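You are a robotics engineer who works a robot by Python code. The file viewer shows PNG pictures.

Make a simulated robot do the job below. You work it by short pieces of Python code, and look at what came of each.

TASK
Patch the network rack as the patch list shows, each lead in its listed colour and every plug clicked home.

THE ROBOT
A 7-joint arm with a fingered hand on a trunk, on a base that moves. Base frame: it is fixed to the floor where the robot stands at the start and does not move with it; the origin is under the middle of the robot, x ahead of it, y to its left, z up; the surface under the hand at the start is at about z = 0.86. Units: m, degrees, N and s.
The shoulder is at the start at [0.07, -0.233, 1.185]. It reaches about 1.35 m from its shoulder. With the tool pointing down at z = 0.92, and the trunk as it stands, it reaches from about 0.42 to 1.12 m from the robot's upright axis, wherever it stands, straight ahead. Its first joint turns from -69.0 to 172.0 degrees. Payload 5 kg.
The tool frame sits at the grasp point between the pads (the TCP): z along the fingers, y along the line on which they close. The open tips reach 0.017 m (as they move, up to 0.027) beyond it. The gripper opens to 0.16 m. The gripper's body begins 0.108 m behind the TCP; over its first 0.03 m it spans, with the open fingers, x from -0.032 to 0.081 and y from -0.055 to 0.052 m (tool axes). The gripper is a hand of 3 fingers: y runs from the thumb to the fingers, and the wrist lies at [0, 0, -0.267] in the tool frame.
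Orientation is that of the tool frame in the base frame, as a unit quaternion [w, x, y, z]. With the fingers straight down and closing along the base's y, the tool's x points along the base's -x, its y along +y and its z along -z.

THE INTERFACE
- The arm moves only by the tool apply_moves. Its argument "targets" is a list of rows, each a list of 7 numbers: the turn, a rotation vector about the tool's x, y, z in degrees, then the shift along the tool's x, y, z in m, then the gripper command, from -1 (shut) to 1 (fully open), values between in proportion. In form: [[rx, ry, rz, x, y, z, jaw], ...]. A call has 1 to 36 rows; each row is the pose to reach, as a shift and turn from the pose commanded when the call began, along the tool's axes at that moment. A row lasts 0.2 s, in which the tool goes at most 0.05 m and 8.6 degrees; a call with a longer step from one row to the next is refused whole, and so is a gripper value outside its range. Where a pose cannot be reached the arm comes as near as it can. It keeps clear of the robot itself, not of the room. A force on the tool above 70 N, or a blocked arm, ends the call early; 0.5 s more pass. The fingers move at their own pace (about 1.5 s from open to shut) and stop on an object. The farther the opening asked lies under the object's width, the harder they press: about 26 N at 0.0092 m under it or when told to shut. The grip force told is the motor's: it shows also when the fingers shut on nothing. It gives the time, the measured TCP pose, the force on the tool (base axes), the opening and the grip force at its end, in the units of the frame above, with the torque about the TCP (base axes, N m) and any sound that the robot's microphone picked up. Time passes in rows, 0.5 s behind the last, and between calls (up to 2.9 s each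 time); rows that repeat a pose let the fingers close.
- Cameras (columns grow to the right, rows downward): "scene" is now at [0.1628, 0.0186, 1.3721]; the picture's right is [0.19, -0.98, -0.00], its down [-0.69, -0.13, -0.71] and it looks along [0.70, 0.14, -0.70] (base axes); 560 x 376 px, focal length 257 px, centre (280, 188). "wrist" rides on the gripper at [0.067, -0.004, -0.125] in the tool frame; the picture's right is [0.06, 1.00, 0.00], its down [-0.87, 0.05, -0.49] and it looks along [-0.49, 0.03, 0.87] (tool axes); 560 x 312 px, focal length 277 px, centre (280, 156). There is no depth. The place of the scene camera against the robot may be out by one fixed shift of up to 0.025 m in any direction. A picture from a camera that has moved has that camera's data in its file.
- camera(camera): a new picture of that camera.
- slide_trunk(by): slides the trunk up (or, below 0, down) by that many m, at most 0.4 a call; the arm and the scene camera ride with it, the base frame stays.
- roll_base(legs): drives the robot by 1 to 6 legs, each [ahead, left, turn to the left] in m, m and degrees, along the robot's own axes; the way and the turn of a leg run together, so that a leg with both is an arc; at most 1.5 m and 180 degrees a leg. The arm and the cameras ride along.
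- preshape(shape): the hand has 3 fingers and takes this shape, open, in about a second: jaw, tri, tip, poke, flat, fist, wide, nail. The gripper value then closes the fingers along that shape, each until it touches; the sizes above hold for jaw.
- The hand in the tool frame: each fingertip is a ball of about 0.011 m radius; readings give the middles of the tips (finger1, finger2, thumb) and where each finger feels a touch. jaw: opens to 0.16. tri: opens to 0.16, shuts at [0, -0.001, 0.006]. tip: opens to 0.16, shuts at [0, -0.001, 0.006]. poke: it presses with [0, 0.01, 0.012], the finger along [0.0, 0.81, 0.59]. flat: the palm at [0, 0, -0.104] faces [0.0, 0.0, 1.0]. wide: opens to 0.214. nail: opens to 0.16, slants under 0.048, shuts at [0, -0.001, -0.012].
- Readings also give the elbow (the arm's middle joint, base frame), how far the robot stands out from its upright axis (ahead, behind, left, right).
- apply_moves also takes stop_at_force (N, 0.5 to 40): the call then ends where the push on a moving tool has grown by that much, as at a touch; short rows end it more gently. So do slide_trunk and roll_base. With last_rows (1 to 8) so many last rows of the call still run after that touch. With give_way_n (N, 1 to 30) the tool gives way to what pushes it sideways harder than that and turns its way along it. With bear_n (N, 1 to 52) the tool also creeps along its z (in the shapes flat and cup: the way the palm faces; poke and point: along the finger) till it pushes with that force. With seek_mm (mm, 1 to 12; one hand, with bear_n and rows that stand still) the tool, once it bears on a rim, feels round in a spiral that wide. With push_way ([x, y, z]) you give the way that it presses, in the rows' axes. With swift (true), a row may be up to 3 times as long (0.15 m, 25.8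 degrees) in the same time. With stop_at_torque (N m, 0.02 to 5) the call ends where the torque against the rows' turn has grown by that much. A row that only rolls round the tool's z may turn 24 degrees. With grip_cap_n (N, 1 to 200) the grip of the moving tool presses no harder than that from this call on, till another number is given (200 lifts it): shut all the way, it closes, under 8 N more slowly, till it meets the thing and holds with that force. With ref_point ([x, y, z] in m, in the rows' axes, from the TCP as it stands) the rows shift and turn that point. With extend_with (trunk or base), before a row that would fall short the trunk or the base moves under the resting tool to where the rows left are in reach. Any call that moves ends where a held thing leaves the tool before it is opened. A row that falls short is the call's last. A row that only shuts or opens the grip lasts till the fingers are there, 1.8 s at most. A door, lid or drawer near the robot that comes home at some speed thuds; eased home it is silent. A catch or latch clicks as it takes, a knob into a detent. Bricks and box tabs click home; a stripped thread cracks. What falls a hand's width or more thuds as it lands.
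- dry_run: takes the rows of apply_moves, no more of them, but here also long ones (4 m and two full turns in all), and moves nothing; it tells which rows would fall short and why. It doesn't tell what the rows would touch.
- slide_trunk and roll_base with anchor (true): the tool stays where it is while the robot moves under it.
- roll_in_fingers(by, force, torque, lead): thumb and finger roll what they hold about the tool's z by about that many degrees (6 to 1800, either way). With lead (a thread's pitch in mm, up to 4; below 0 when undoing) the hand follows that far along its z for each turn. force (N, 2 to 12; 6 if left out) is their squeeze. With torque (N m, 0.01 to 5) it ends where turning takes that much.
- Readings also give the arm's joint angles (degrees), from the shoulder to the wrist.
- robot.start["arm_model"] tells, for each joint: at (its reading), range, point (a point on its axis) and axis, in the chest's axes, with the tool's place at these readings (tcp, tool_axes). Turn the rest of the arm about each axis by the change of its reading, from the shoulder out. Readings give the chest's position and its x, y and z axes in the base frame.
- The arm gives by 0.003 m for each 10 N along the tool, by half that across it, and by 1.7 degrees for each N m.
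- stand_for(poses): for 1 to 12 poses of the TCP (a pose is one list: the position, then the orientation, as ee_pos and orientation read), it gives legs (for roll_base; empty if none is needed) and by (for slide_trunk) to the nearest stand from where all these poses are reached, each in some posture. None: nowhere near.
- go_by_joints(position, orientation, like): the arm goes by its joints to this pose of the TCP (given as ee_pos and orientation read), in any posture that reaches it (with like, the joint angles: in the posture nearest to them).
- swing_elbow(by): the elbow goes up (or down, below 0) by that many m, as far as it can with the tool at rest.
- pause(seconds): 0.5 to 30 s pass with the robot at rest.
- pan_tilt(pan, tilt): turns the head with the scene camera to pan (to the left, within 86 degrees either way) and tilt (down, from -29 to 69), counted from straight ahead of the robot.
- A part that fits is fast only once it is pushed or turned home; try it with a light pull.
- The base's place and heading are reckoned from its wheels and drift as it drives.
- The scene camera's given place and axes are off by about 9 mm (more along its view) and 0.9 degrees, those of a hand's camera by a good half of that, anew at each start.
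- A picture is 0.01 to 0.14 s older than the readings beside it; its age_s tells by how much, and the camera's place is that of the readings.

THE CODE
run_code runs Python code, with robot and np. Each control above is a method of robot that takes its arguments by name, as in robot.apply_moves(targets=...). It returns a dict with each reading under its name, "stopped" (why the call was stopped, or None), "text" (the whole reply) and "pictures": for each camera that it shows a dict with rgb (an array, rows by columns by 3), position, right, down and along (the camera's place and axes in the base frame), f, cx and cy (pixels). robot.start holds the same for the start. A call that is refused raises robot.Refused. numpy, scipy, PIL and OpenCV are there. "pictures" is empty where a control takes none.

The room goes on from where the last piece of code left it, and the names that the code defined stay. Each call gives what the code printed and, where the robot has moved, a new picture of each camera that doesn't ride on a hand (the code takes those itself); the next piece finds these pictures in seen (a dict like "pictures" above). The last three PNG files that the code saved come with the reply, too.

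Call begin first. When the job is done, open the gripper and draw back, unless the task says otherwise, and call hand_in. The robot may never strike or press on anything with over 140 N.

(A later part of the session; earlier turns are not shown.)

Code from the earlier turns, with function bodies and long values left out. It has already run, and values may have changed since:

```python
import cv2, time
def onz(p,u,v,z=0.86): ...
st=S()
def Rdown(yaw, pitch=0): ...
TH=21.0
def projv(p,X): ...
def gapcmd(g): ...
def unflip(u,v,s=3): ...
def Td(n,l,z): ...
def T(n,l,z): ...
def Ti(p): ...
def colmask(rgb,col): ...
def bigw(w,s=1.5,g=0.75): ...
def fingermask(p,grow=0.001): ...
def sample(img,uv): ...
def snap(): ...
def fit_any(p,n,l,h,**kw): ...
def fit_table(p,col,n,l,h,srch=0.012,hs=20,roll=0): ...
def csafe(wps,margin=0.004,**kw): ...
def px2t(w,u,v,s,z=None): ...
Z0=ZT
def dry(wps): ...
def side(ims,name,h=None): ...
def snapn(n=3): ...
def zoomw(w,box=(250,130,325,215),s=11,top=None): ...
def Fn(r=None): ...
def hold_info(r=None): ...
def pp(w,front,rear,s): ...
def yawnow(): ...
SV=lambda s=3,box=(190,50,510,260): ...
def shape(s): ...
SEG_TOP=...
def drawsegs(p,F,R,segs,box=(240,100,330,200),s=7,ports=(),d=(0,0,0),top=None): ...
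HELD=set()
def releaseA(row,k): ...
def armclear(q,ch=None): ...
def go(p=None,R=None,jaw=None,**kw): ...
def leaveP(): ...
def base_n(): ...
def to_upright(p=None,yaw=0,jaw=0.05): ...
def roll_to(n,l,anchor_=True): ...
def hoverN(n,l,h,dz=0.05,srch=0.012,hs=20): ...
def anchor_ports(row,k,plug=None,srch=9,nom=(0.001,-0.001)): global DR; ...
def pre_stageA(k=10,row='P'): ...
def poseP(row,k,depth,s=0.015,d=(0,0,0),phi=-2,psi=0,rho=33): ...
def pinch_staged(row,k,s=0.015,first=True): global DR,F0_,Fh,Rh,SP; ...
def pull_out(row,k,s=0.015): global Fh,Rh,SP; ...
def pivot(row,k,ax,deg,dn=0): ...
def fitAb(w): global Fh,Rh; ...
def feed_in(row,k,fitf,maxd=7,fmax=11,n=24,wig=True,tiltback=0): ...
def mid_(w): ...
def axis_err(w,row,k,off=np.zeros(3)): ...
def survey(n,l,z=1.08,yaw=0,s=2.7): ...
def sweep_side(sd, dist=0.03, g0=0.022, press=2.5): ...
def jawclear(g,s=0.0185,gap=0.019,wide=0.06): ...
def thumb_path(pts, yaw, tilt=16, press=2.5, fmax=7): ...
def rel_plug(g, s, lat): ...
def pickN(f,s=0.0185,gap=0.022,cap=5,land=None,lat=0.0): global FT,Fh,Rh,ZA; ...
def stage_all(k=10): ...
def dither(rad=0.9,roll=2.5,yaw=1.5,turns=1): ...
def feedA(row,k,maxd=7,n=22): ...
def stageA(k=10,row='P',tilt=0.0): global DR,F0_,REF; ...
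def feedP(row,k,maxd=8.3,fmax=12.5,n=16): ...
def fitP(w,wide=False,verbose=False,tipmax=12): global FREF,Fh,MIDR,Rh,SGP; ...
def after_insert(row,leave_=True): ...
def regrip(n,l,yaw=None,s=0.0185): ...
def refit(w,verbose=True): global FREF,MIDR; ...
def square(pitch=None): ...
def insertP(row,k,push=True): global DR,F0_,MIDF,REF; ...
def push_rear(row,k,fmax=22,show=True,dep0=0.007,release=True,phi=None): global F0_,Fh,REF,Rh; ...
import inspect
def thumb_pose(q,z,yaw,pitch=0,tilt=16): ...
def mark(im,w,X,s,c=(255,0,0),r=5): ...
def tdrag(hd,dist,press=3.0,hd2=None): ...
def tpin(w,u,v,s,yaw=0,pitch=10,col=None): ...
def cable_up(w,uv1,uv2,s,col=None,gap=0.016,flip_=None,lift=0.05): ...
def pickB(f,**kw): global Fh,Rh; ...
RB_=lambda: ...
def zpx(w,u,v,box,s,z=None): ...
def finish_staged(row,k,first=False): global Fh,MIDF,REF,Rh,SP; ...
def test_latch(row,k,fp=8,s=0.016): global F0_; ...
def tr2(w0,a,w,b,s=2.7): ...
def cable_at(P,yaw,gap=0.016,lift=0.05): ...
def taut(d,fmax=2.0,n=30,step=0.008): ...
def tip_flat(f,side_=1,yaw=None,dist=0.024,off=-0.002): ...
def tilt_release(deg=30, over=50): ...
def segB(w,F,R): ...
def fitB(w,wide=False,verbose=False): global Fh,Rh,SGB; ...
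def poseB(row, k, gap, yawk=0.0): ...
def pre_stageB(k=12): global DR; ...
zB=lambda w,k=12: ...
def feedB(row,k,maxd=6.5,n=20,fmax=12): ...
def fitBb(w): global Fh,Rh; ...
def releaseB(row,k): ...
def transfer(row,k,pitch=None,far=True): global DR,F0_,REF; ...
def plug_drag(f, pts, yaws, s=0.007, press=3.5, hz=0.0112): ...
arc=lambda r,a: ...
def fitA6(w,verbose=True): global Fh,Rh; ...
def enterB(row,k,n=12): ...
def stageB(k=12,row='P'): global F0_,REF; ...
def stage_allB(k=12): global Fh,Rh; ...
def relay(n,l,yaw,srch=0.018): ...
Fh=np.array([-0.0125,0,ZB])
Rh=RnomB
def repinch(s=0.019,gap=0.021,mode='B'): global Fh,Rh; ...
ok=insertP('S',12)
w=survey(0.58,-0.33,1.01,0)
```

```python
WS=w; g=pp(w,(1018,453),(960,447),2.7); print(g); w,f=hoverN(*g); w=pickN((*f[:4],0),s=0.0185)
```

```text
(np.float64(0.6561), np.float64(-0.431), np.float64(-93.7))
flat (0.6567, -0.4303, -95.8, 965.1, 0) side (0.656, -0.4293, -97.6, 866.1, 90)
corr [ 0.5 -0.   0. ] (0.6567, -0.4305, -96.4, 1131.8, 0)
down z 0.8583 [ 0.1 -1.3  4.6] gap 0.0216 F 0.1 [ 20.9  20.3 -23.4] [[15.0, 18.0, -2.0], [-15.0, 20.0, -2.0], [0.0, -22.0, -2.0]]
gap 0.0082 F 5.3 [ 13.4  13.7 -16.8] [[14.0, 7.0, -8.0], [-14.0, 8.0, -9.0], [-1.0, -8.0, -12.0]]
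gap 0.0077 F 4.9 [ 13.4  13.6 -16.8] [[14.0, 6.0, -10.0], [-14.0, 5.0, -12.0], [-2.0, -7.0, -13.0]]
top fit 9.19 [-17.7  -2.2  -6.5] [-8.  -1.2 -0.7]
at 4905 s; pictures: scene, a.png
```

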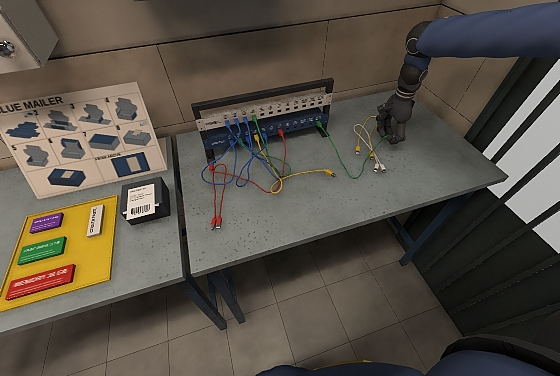

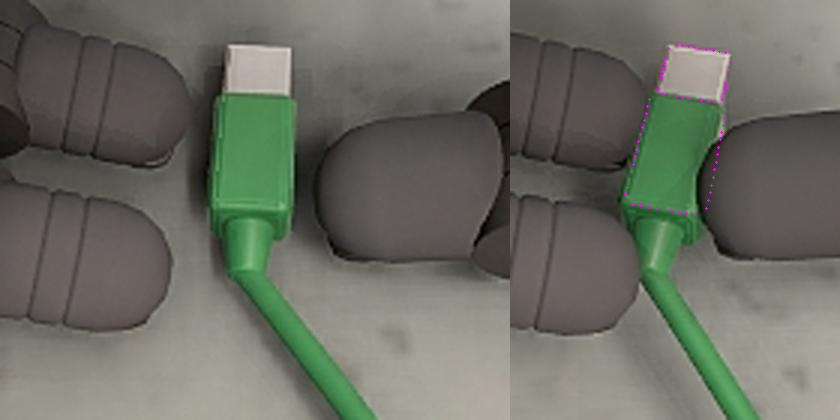

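```python
go(jaw=-1,hold=1,grip_cap_n=8); F0_=Fn(); csafe([(T(0.62,-0.41,0.98),Rdown(TH-95),-1),(T(0.42,-0.33,0.98),Rdown(TH-125),-1),(T(0.385,-0.33,0.90),Rdown(TH-120),-1),(T(0.40,-0.40,0.885),Rdown(TH-100),-1)],step=0.02); print(Fn()-F0_,st.r['joint angles'],Ti(st.r['elbow'])); side([SV(3)],'b.png'); w,f=relay(0.405,-0.41,-95)
```

```text
[ 0.1083 -0.1373 -0.35  ] [96.8, 85.4, -115.2, 109.6, -72.6, -6.0, 121.9] [ 0.0184 -0.5259  1.3808]
flat (0.402, -0.4163, -133.2, 1131.4, 0) side (0.4022, -0.4154, -133.4, 1130.7, 90)
at 4925 s; pictures: scene, b.png, a.png
```

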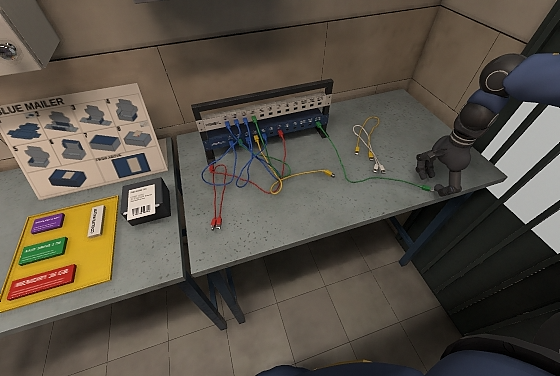

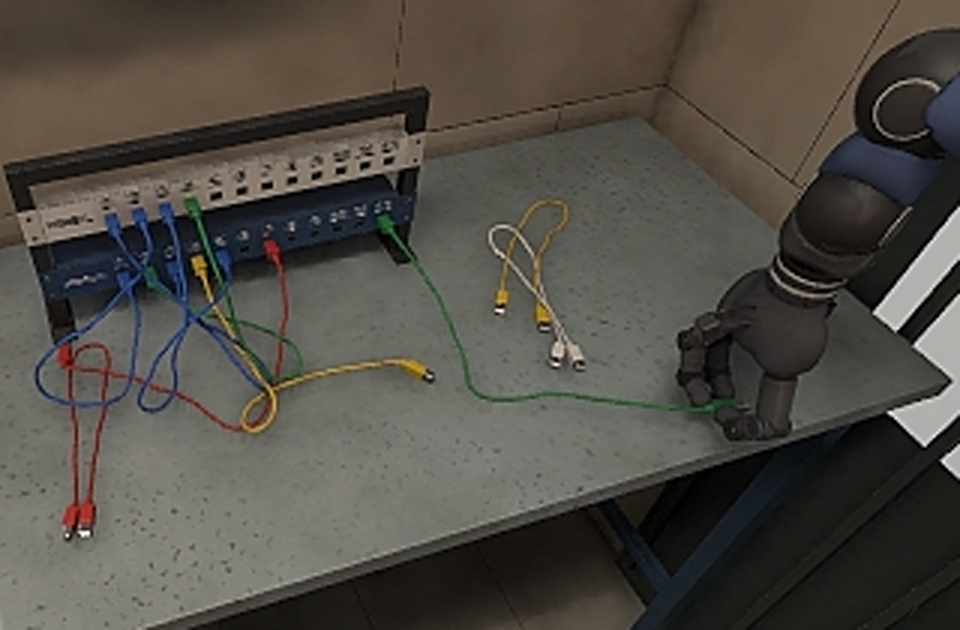

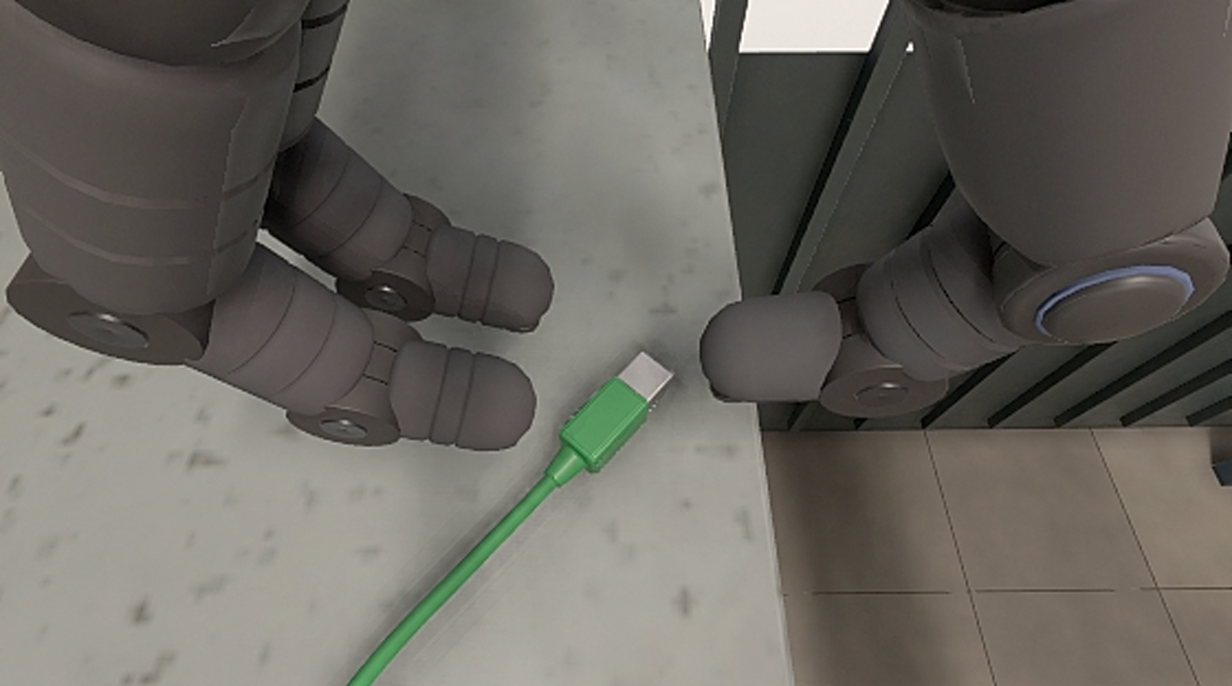

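```python
go(st.p+Td(0.02,0.02,0.05),hold=0); COL='white'; w=survey(0.51,-0.31,0.95,0)
```

```text
elbow [ 0.14 -0.5   1.39]
at 4932 s; pictures: scene, a.png
```

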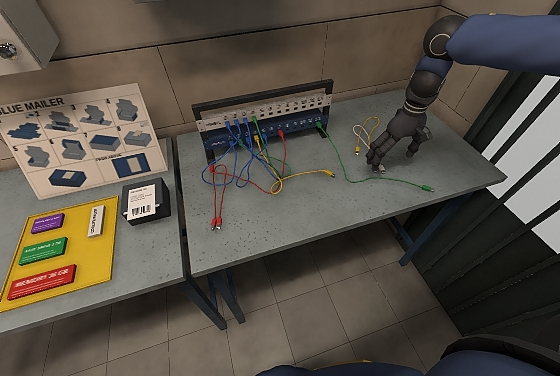

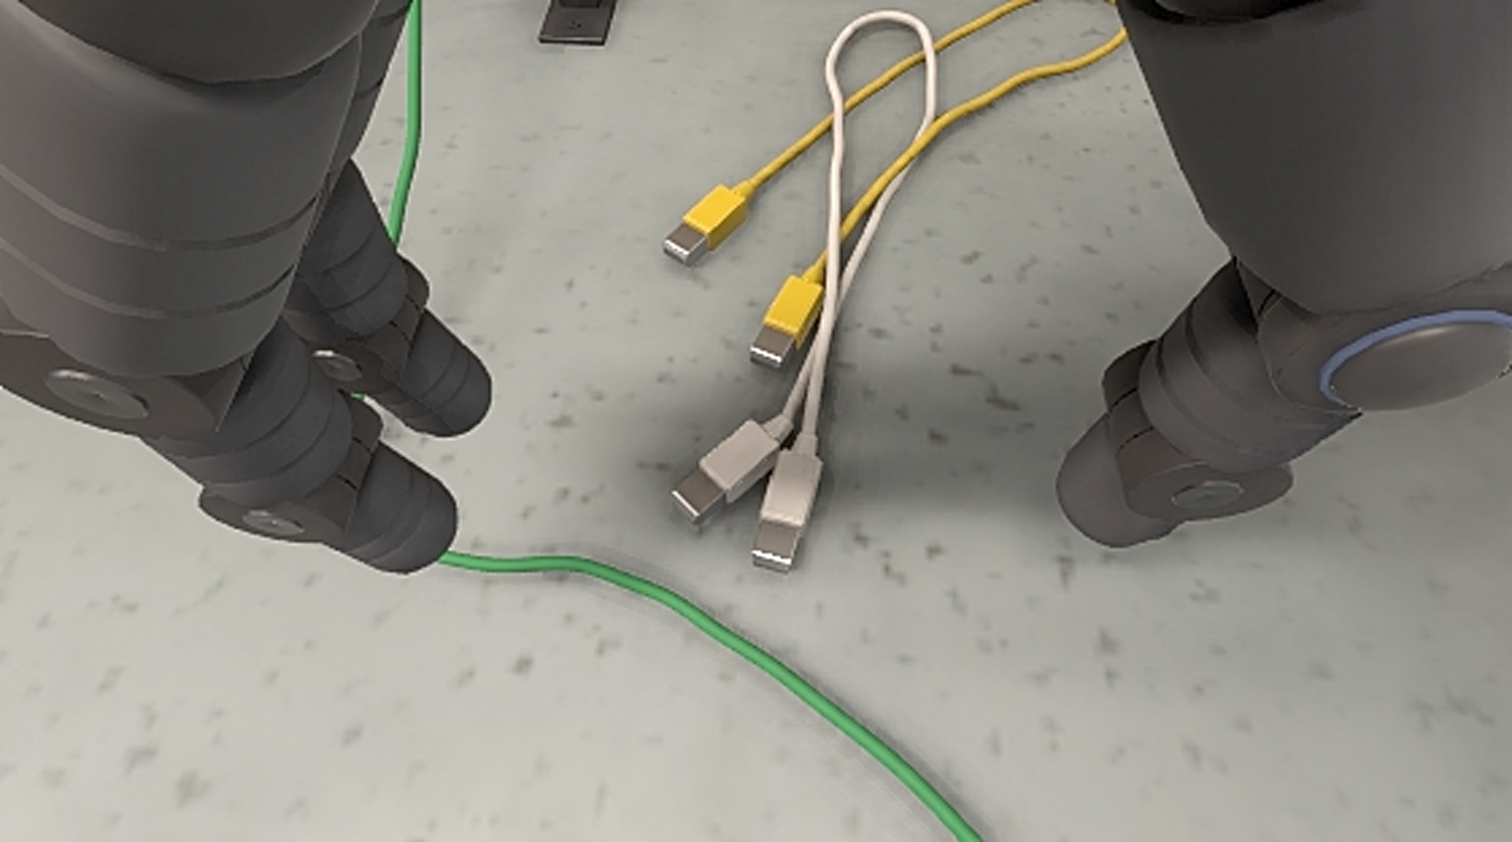

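```python
pts=[px2t(w,u,v,2.7,Z0+0.004)[:2] for u,v in((712,562),(738,520),(768,485),(800,460),(850,445),(915,440))]; w1=thumb_path(pts,0,fmax=8); w=survey(0.51,-0.33,0.95,0)
```

```text
thumb down, 2.0 mm over the table [0.  0.4 5.6]
elbow [ 0.13 -0.51  1.38]
at 4949 s; pictures: scene, a.png
```

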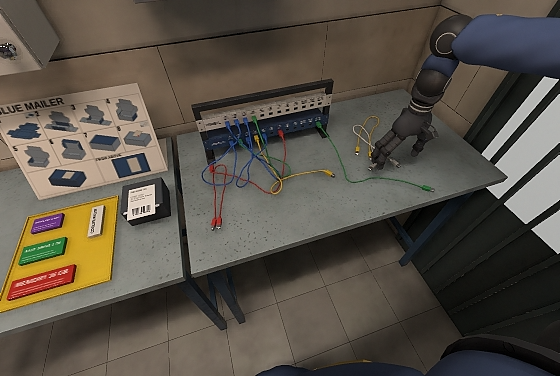

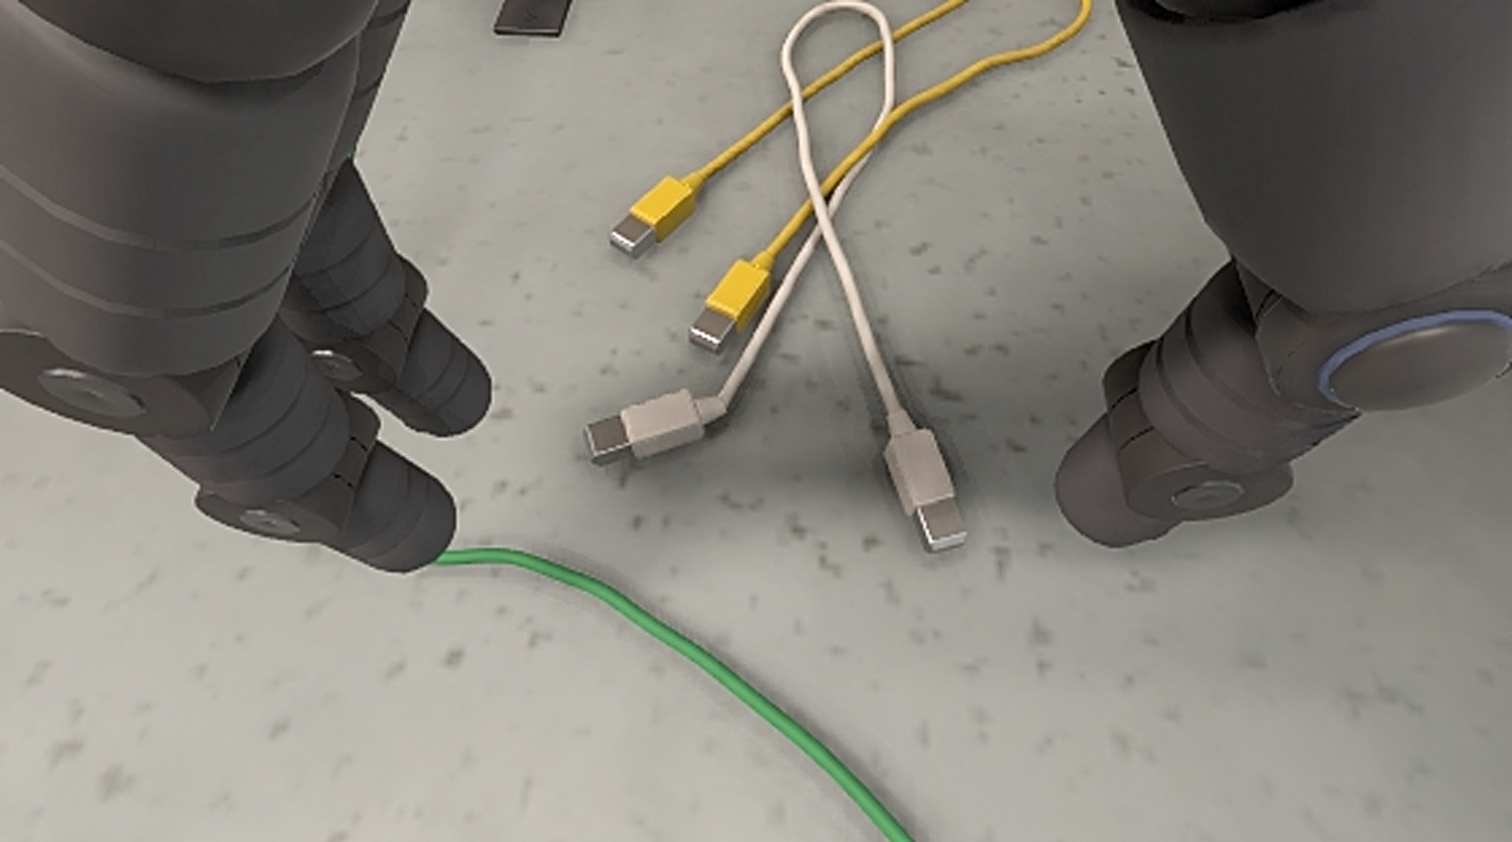

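```python
g=pp(w,(932,498),(910,436),2.7); print(g); shape('nail'); C=T(g[0],g[1],Z0+0.05); wp=[(st.p+(C-st.p)*t,Rdown(TH+188*t),gapcmd(0.034)) for t in(0.25,0.5,0.75,1)]; print(dry(wp)[:200]); csafe(wp,hold=3); print(st.r['joint angles']); w=snapn(2); f=fit_any(w,*g,srch=0.008)
m=colmask(w['rgb'],'white'); side([zoomw(w,(200,110,370,280),4,230),cv2.resize(np.dstack([(m[::-1,::-1][110:280,200:370]*255).astype('u1')]*3),None,fx=4,fy=4)],'a.png')
```

```text
(np.float64(0.5393), np.float64(-0.3813), np.float64(-164.8))
every row is in reach
fingertips at the last pose, as now bent (base frame): [[0.663, -0.284, 0.901], [0.637, -0.299, 0.901], [0.563, -0.134, 0.902]]
[87.3, 72.7, -100.5, 95.6, -77.0, -2.2, -166.5]
flat (0.535, -0.3831, -161.2, 970.5, 0) side (0.5352, -0.3836, -159.4, 887.4, 90)
at 4961 s; pictures: scene, a.png
```

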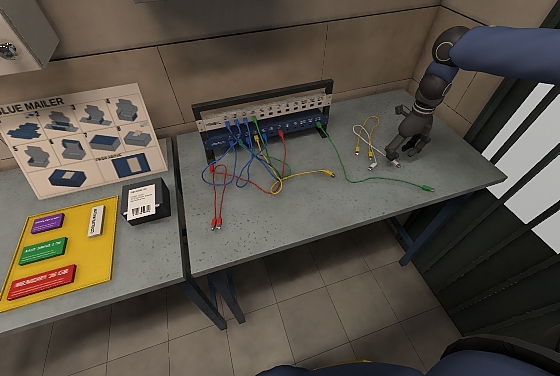

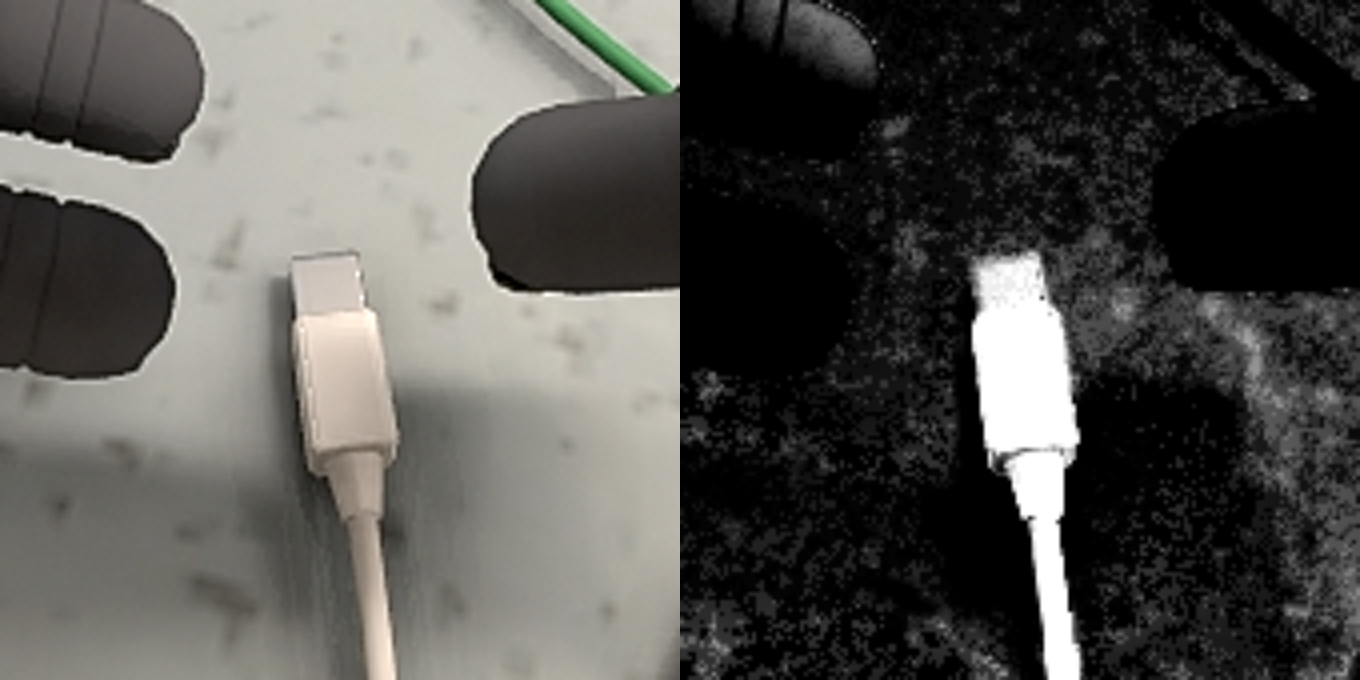

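```python
src=inspect.getsource(fit_table).replace("return -(wgt*s).sum()+(0 if col=='white' else (t*mm).sum())","return -(wgt*s).sum()+(-(np.maximum(wgt,-0.2)*t*(1-s)).sum() if col=='white' else (t*mm).sum())"); exec(src); FT_SRC=src
def ylim(h):
    y0=yawnow(); j7=st.r['joint angles'][6]; d=(h-y0+180)%360-180; return y0+np.clip(d,j7-170,j7+170)
src=inspect.getsource(pickN).replace("Ry=lambda g:Rdown(TH+yawnow()+((g[2]-yawnow()+180)%360-180))","Ry=lambda g:Rdown(TH+ylim(g[2]))"); exec(src); PICK_SRC=src
f=fit_any(w,*g,srch=0.008); w=pickN((*f[:4],0),s=0.019)
```

```text
flat (0.5364, -0.3826, -161.3, 1126.1, 0) side (0.5371, -0.3825, -160.7, 1014.5, 90)
corr [-2.   0.2  0. ] (0.5352, -0.3822, -161.9, 1048.9, 0)
down z 0.8577 [-0.2 -1.1  4.3] gap 0.0224 F 0.1 [ 21.8  21.6 -22.9] [[15.0, 18.0, -2.0], [-16.0, 18.0, -2.0], [0.0, -23.0, -2.0]]
gap 0.0091 F 4.8 [ 12.2  15.3 -17. ] [[14.0, 6.0, -9.0], [-15.0, 8.0, -9.0], [-1.0, -9.0, -12.0]]
gap 0.0088 F 5.5 [ 12.2  15.3 -17. ] [[14.0, 4.0, -10.0], [-14.0, 6.0, -12.0], [-1.0, -7.0, -13.0]]
top fit 8.58 [-18.3  -0.9  -5.8] [-3.6 -5.2 -0.2]
at 4974 s; pictures: scene, a.png
```

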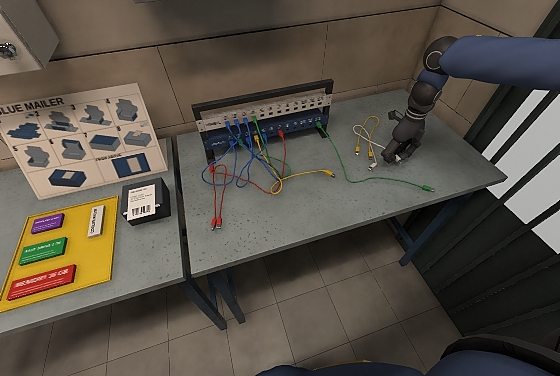

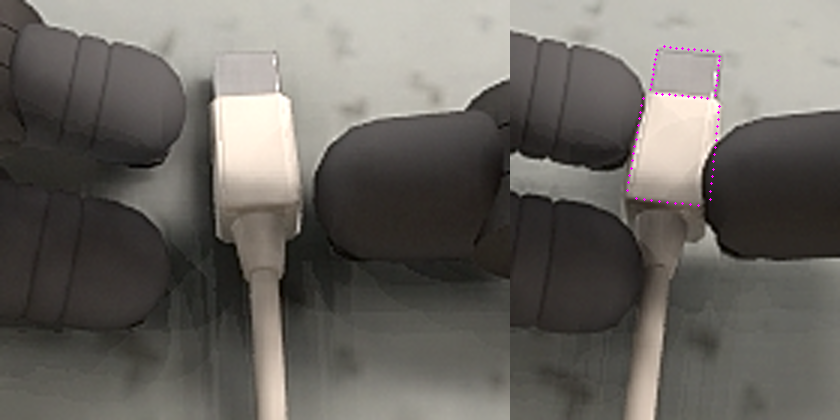

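```python
go(jaw=-1,hold=2,grip_cap_n=10); F0_=Fn(); ims=[]
for n_,l_,z_,y in((0.56,-0.36,0.99,185),(0.57,-0.24,1.02,140),(0.55,-0.13,1.02,115)):
    csafe([(T(n_,l_,z_),Rdown(TH+y),-1)],step=0.02,hold=2); print((Fn()-F0_).round(1),end=' '); ims.append(SV(4,(310,90,420,200)))
side(ims,'a.png')
```

```text
[ 0.2 -0.2  0.4] [-0.  -0.  -0.2] [ 0.4  0.3 -0.4]
at 4982 s; pictures: scene, a.png
```

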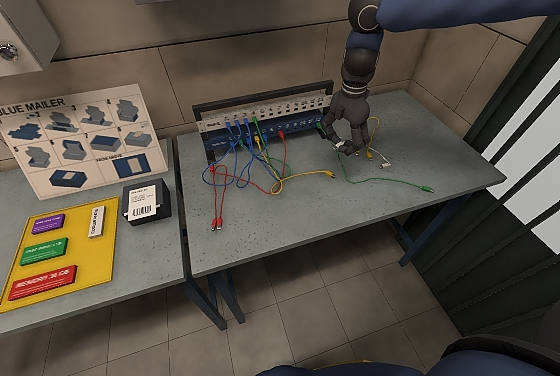

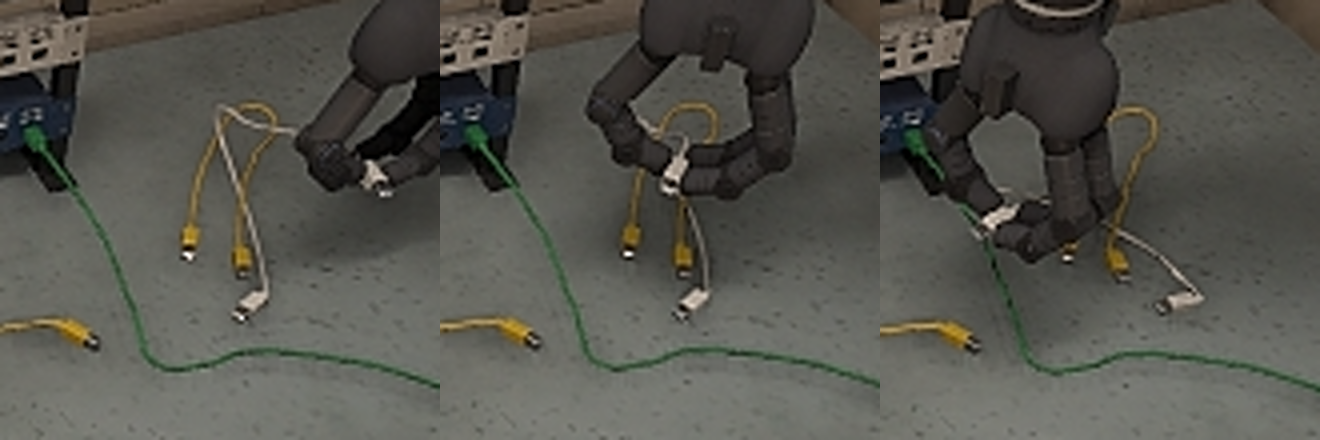

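```python
csafe([(T(0.56,-0.04,1.05),Rdown(TH+95),-1)],step=0.02,hold=4); print((Fn()-F0_).round(1)); side([SV(7,(300,90,420,200))],'a.png')
```

```text
[ 0.2  0.1 -0. ]
at 4985 s; pictures: scene, a.png
```

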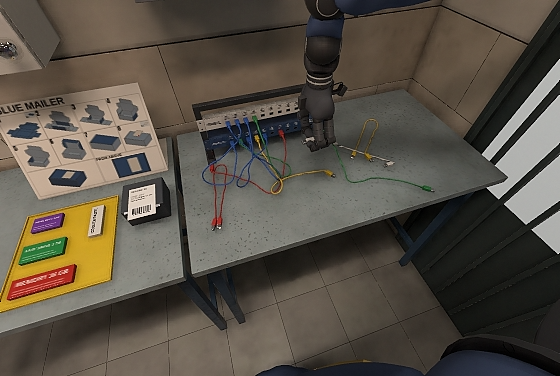

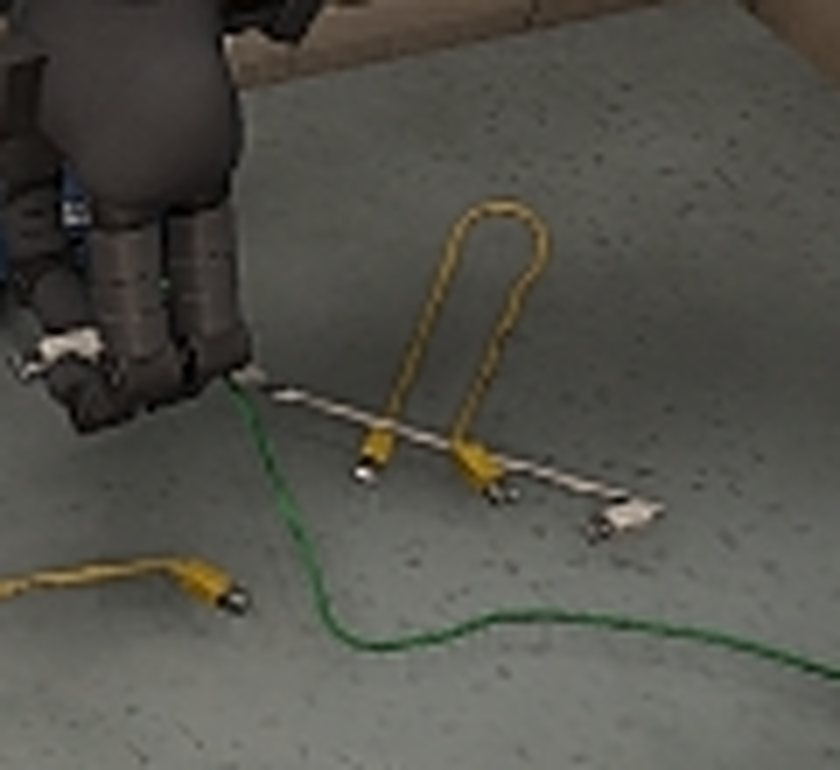

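```python
ims=[]
for n_,l_,z_,y in((0.48,-0.07,1.12,100),(0.42,-0.07,1.14,105)):
    csafe([(T(n_,l_,z_),Rdown(TH+y),-1)],step=0.015,hold=4); print((Fn()-F0_).round(1),end=' '); ims.append(SV(5,(290,90,430,220)))
side(ims,'a.png')
```

```text
[-0.1 -0.  -0. ] [ 0.1 -0.2 -0.2]
at 4990 s; pictures: scene, a.png
```

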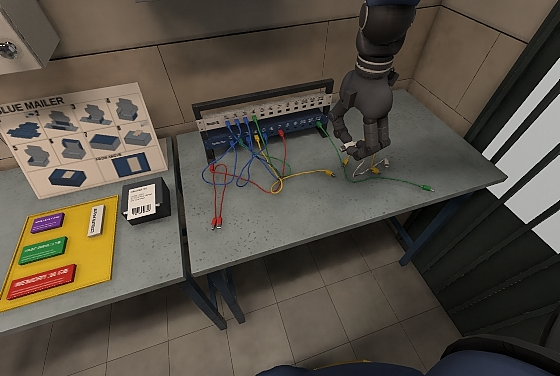

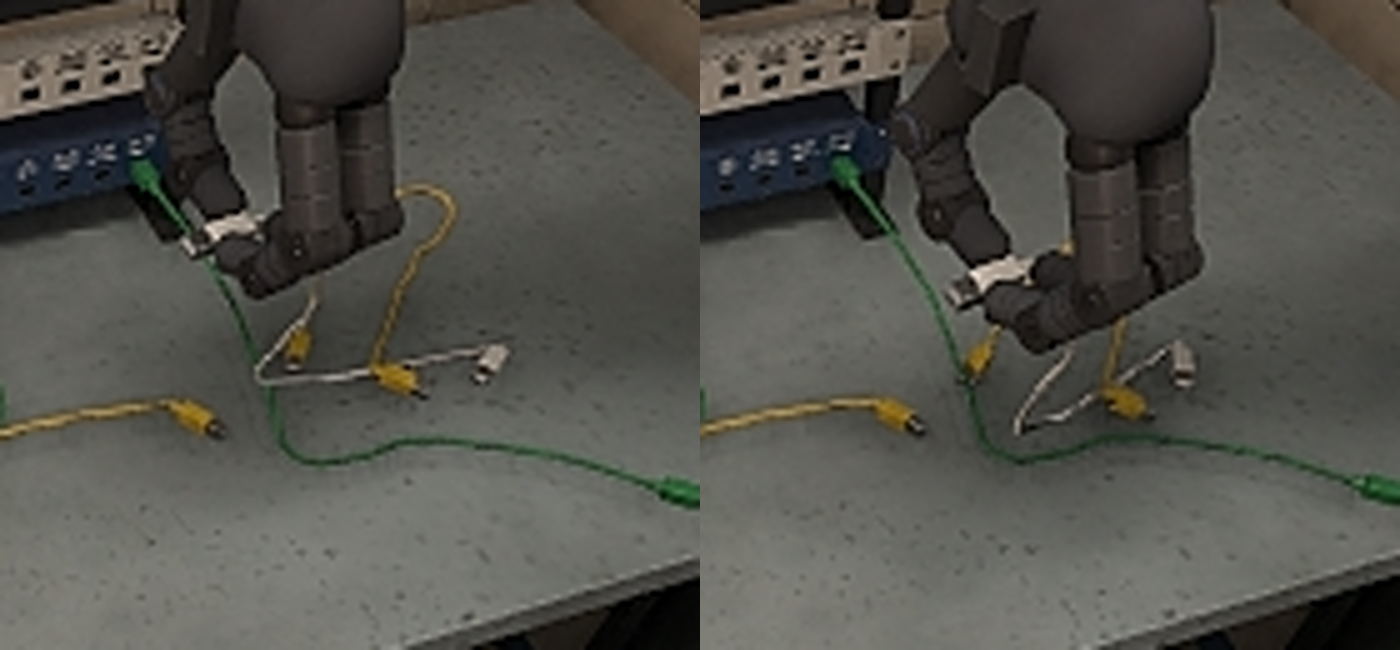

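```python
csafe([(T(0.52,-0.09,1.09),Rdown(TH+50),-1),(T(0.62,-0.13,1.03),Rdown(TH),-1)],step=0.02); w=pre_stageA(12); w=snapn(2); fitA6(w); a=drawsegs(w,Fh,Rh,SEG_TOP,box=(245,70,335,200),s=5,top=200); side([a,SV(4,(290,90,430,220))],'a.png')
```

```text
anchor [ 4.4 -3.6  0.8] [ 1.3 54.5]
top fit 6.39 [-18.3  -1.3  -6.3] [-6.1 -2.  -0.8]
top fit6 7.02 [-18.4  -1.4  -5.7] [-6.  -5.3 -3.8]
at 5000 s; pictures: scene, a.png
```

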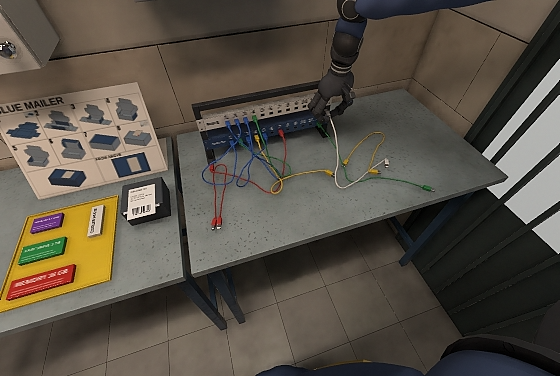

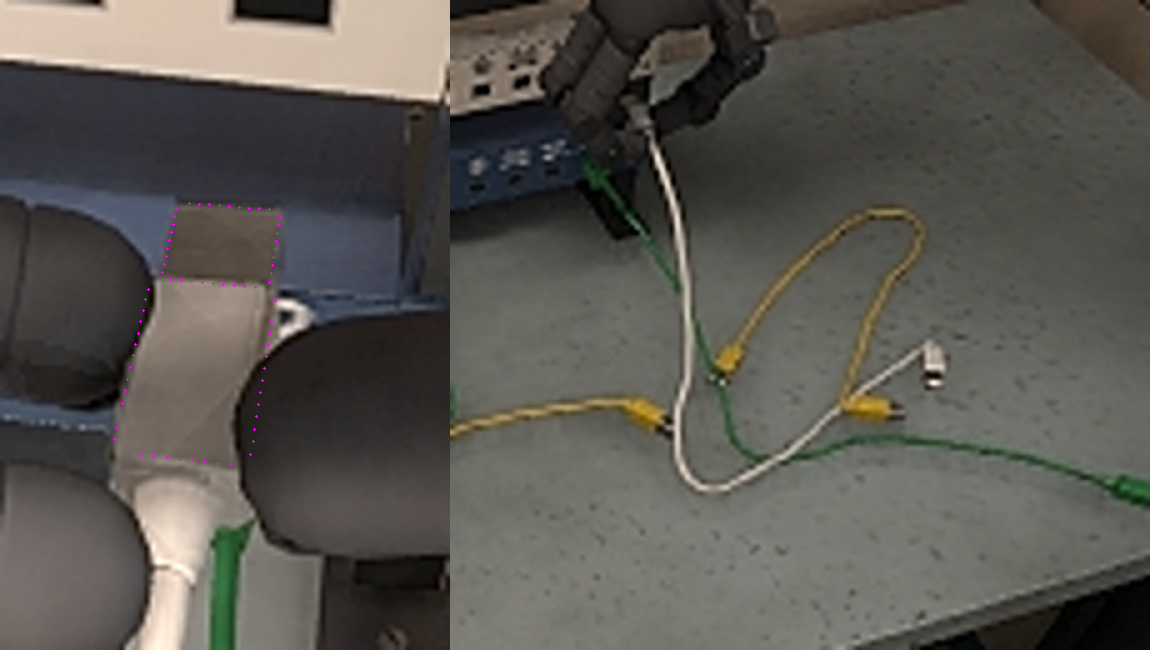

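```python
w,dep,res=stageA(12,tilt=3.5); a=zoomw(w,(230,80,350,200),4,200)
if dep>4.8: w=releaseA('P',12); side([a,zoomw(w,(200,80,380,260),3,200)],'a.png')
else: side([a,bigw(w,1.5)],'a.png')
```

```text
approach [10.4, 1.6, -4.0] [1.1, -1.7, 5.3] [0.8, -0.2, 2.6] [1.2, 0.9, 0.9] [1.5, 0.4, -0.1] [1.6, 0.4, -0.2] [1.9, 0.0, -0.2] [-1.5  0.5  0.4]
-0.1(0.1,-0.1)F[0.4, 0.3, 0.6] 0.9(-0.9,0.6)F[0.3, -0.2, 0.1] 1.6(-0.9,0.3)F[0.1, -0.1, 0.3] 3.6(-0.8,0.0)F[-0.3, 0.1, -0.2] 3.9(-0.7,-0.0)F[-4.4, 0.1, -0.1] 3.8(-0.6,0.2)F[-4.8, 0.8, 0.1] 3.5(-0.6,0.1)F[-5.5, 0.3, -0.2] d 3.6(-0.2,1.4)F[-9.8, 2.3, -0.4] d 5.6(-0.5,0.7)F[-7.9, -0.8, -0.4] 5.9(-1.0,0.5)F[-7.8, -1.0, -0.8] 5.9(-1.5,2.0)F[-8.9, 1.0, -3.1] 5.8(-1.7,2.2)F[-10.6, 1.4, -2.0] 6.5(-1.9,2.0)F[-14.0, 0.8, -2.2] 6.5(-2.0,2.2)F[-15.1, 0.9, -0.7] 6.7(-2.1,2.1)F[-18.6, 0.9, -1.4] force
gap 0.0053 F 15.6 [ 13.   13.6 -15.3] [[10.0, 7.0, -9.0], [-15.0, 6.0, -13.0], [-1.0, -6.0, -11.0]]
at 5036 s; pictures: scene, a.png
```

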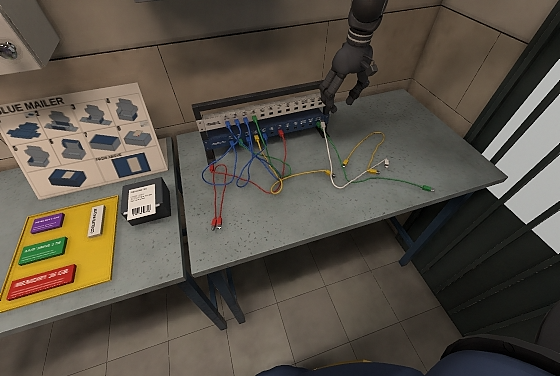

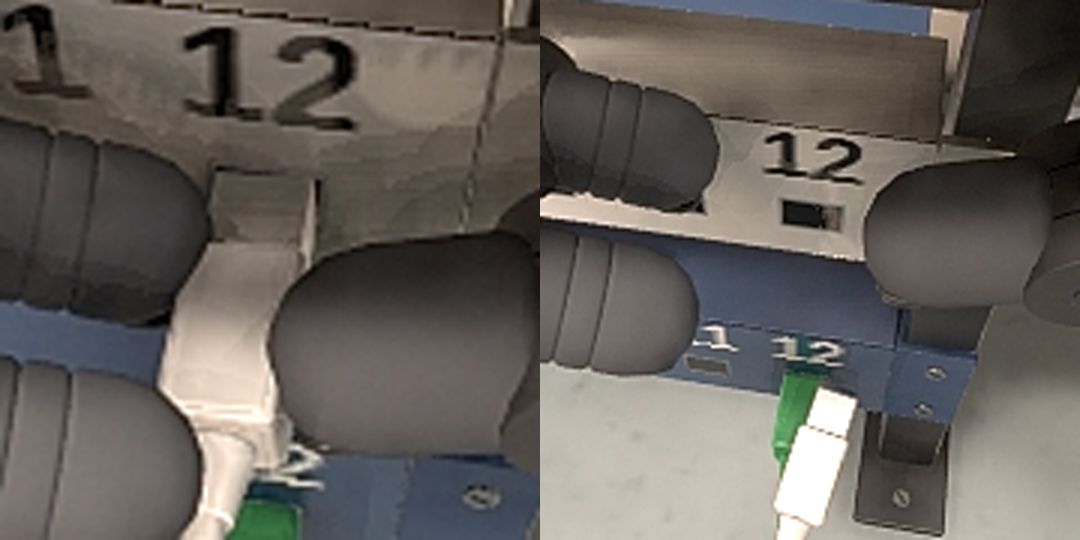

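```python
HELD.clear(); w0=snapn(2); w=survey(0.62,-0.21,1.02,0); side([bigw(w0,2.7)],'b.png')
```

```text
elbow [ 0.26 -0.41  1.51]
at 5038 s; pictures: scene, a.png, b.png
```

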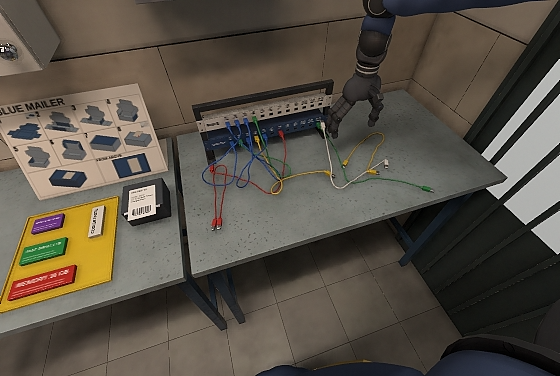

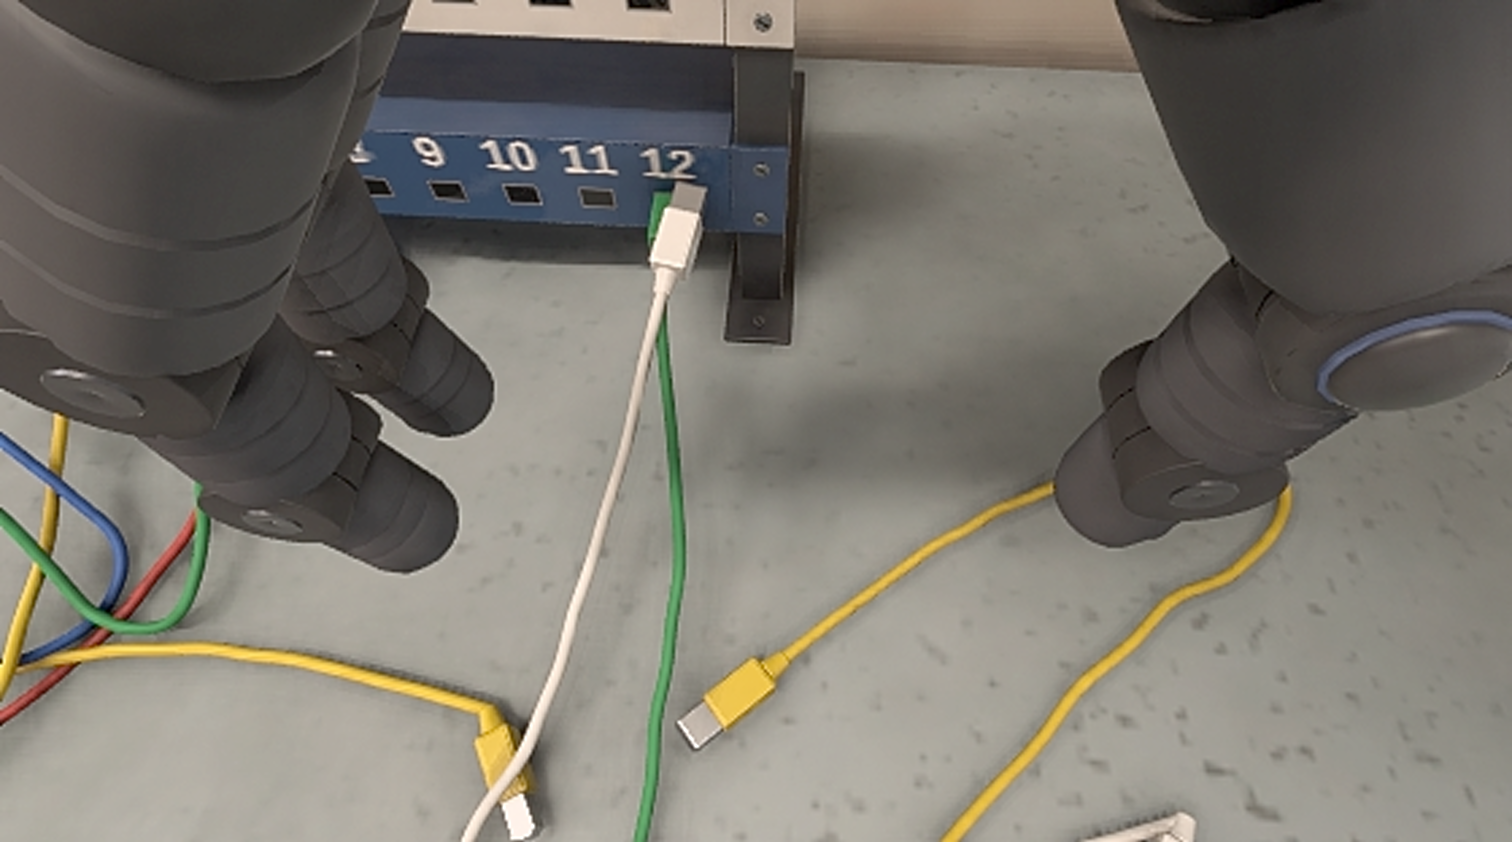

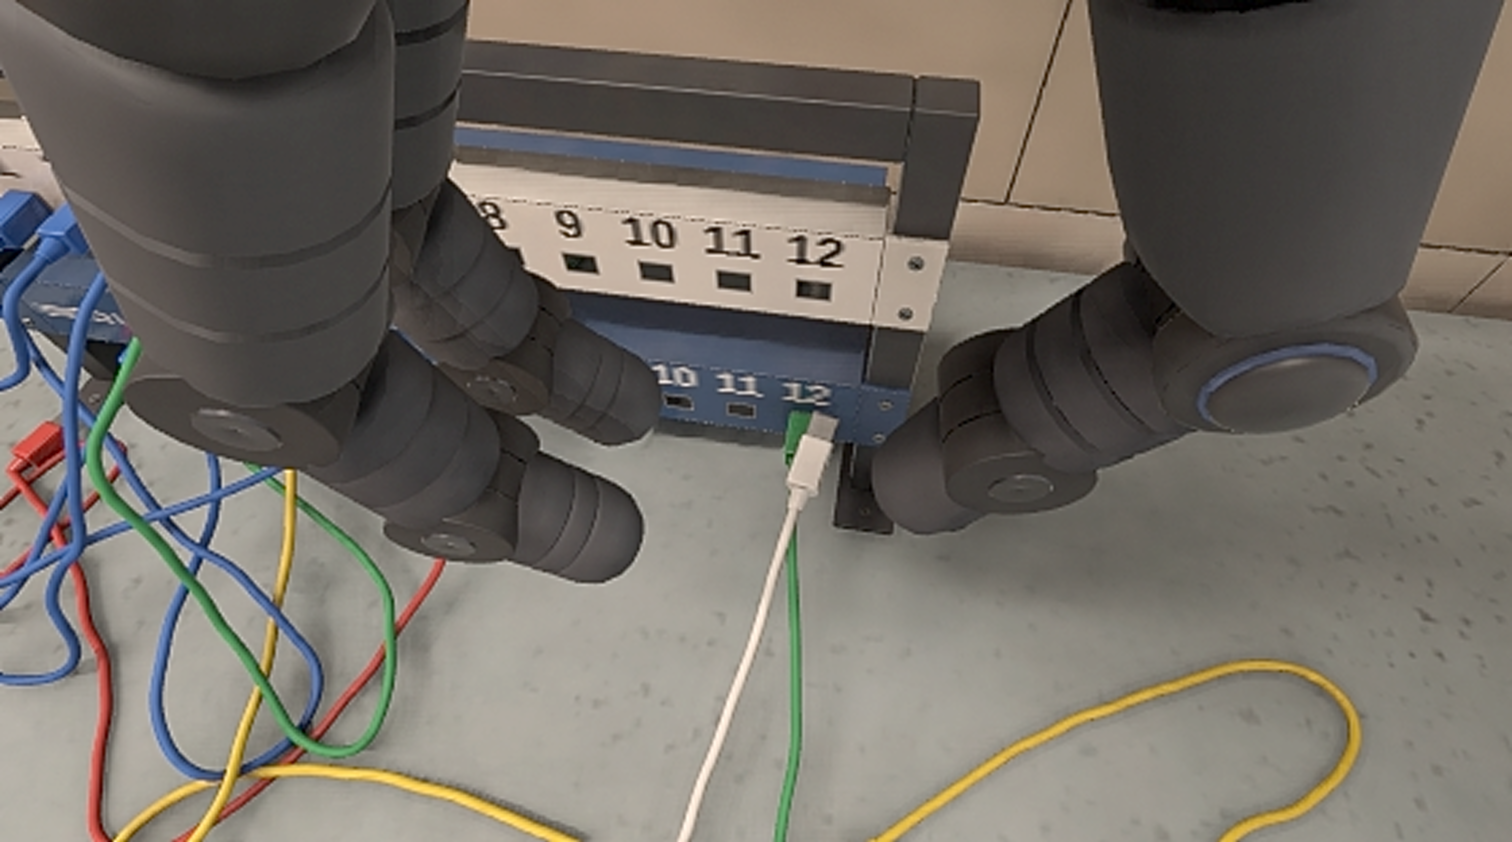

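```python
def cable3d(w,uv,w0,col,s=2.7,zs=np.arange(0.862,0.97,0.001)):
    m=cv2.GaussianBlur(colmask(w0['rgb'],col).astype('f4')*(~fingermask(w0)),(0,0),1.5)[...,None]; X=np.array([onz(w,*unflip(*uv,s),z) for z in zs]); p=np.clip(projv(w0,X),1,[558,310]); sc=sample(m,p)[:,0]; return Ti(X[sc.argmax()]).round(4),sc.max().round(2)
for uv in((660,300),(637,380),(612,480),(585,580),(555,680)): print(uv,cable3d(w,uv,w0,'white'))
for uv in((672,450),(678,580),(660,700)): print(uv,cable3d(w,uv,w0,'green'))
```

```text
(660, 300) (array([ 0.7336, -0.1684,  0.927 ]), np.float32(0.97))
(637, 380) (array([ 0.7035, -0.1624,  0.918 ]), np.float32(0.95))
(612, 480) (array([ 0.6685, -0.1563,  0.906 ]), np.float32(0.97))
(585, 580) (array([ 0.6367, -0.1487,  0.89  ]), np.float32(0.97))
(555, 680) (array([ 0.6029, -0.1436,  0.887 ]), np.float32(0.99))
(672, 450) (array([ 0.6837, -0.1758,  0.902 ]), np.float32(0.81))
(678, 580) (array([ 0.6399, -0.181 ,  0.885 ]), np.float32(0.82))
(660, 700) (array([ 0.5958, -0.1814,  0.903 ]), np.float32(0.83))
at 5038 s; pictures: none, as the robot has not moved
```

```python
shape('nail'); R=Rdown(TH-12); C=T(0.645,-0.151,0.872); csafe([(C+[0,0,0.08],R,gapcmd(0.018)),(C+[0,0,0.045],R,gapcmd(0.018))],hold=3); w=snap(); d=C+[0,0,0.045]-w['tcp']; go(C+d,step=0.008,hold=2,stop_at_force=4); w1=snap(); go(jaw=-1,hold=7,grip_cap_n=4); hold_info(); go(st.p+Td(-0.01,0.005,0.05),step=0.01,hold=3); w2=snap(); side([bigw(w1,1.4),bigw(w2,1.4)],'a.png')
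```

```text
gap 0.0 F 4.6 [ 3.6  4.1 -8.1] []
at 5049 s; pictures: scene, a.png
```

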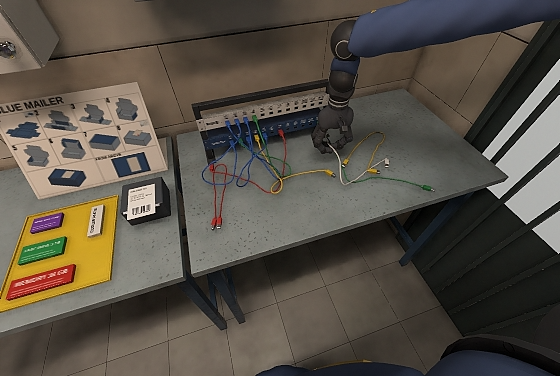

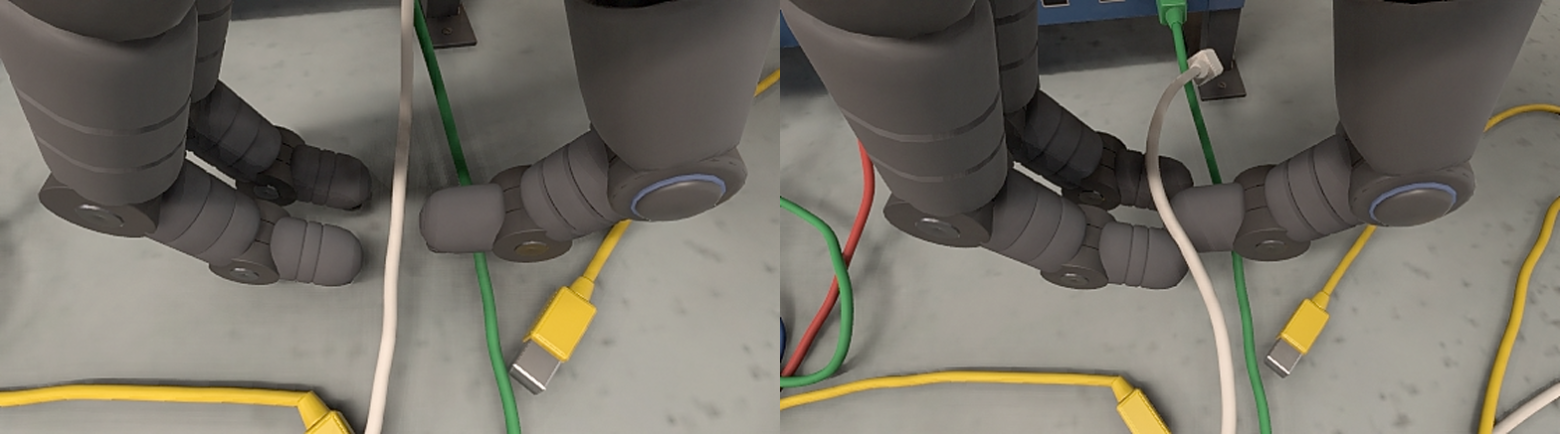

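```python
ims=[]
for n_,l_,z_,y in((0.61,-0.15,1.01,-10),(0.56,-0.08,1.01,30),(0.47,0.0,1.0,85)):
    csafe([(T(n_,l_,z_),Rdown(TH+y),-1)],step=0.018,hold=3); w=snap(); ims.append(bigw(w,0.9))
side(ims,'a.png'); side([SV(4,(230,100,430,230))],'b.png')
```

```text
at 5057 s; pictures: scene, a.png, b.png
```

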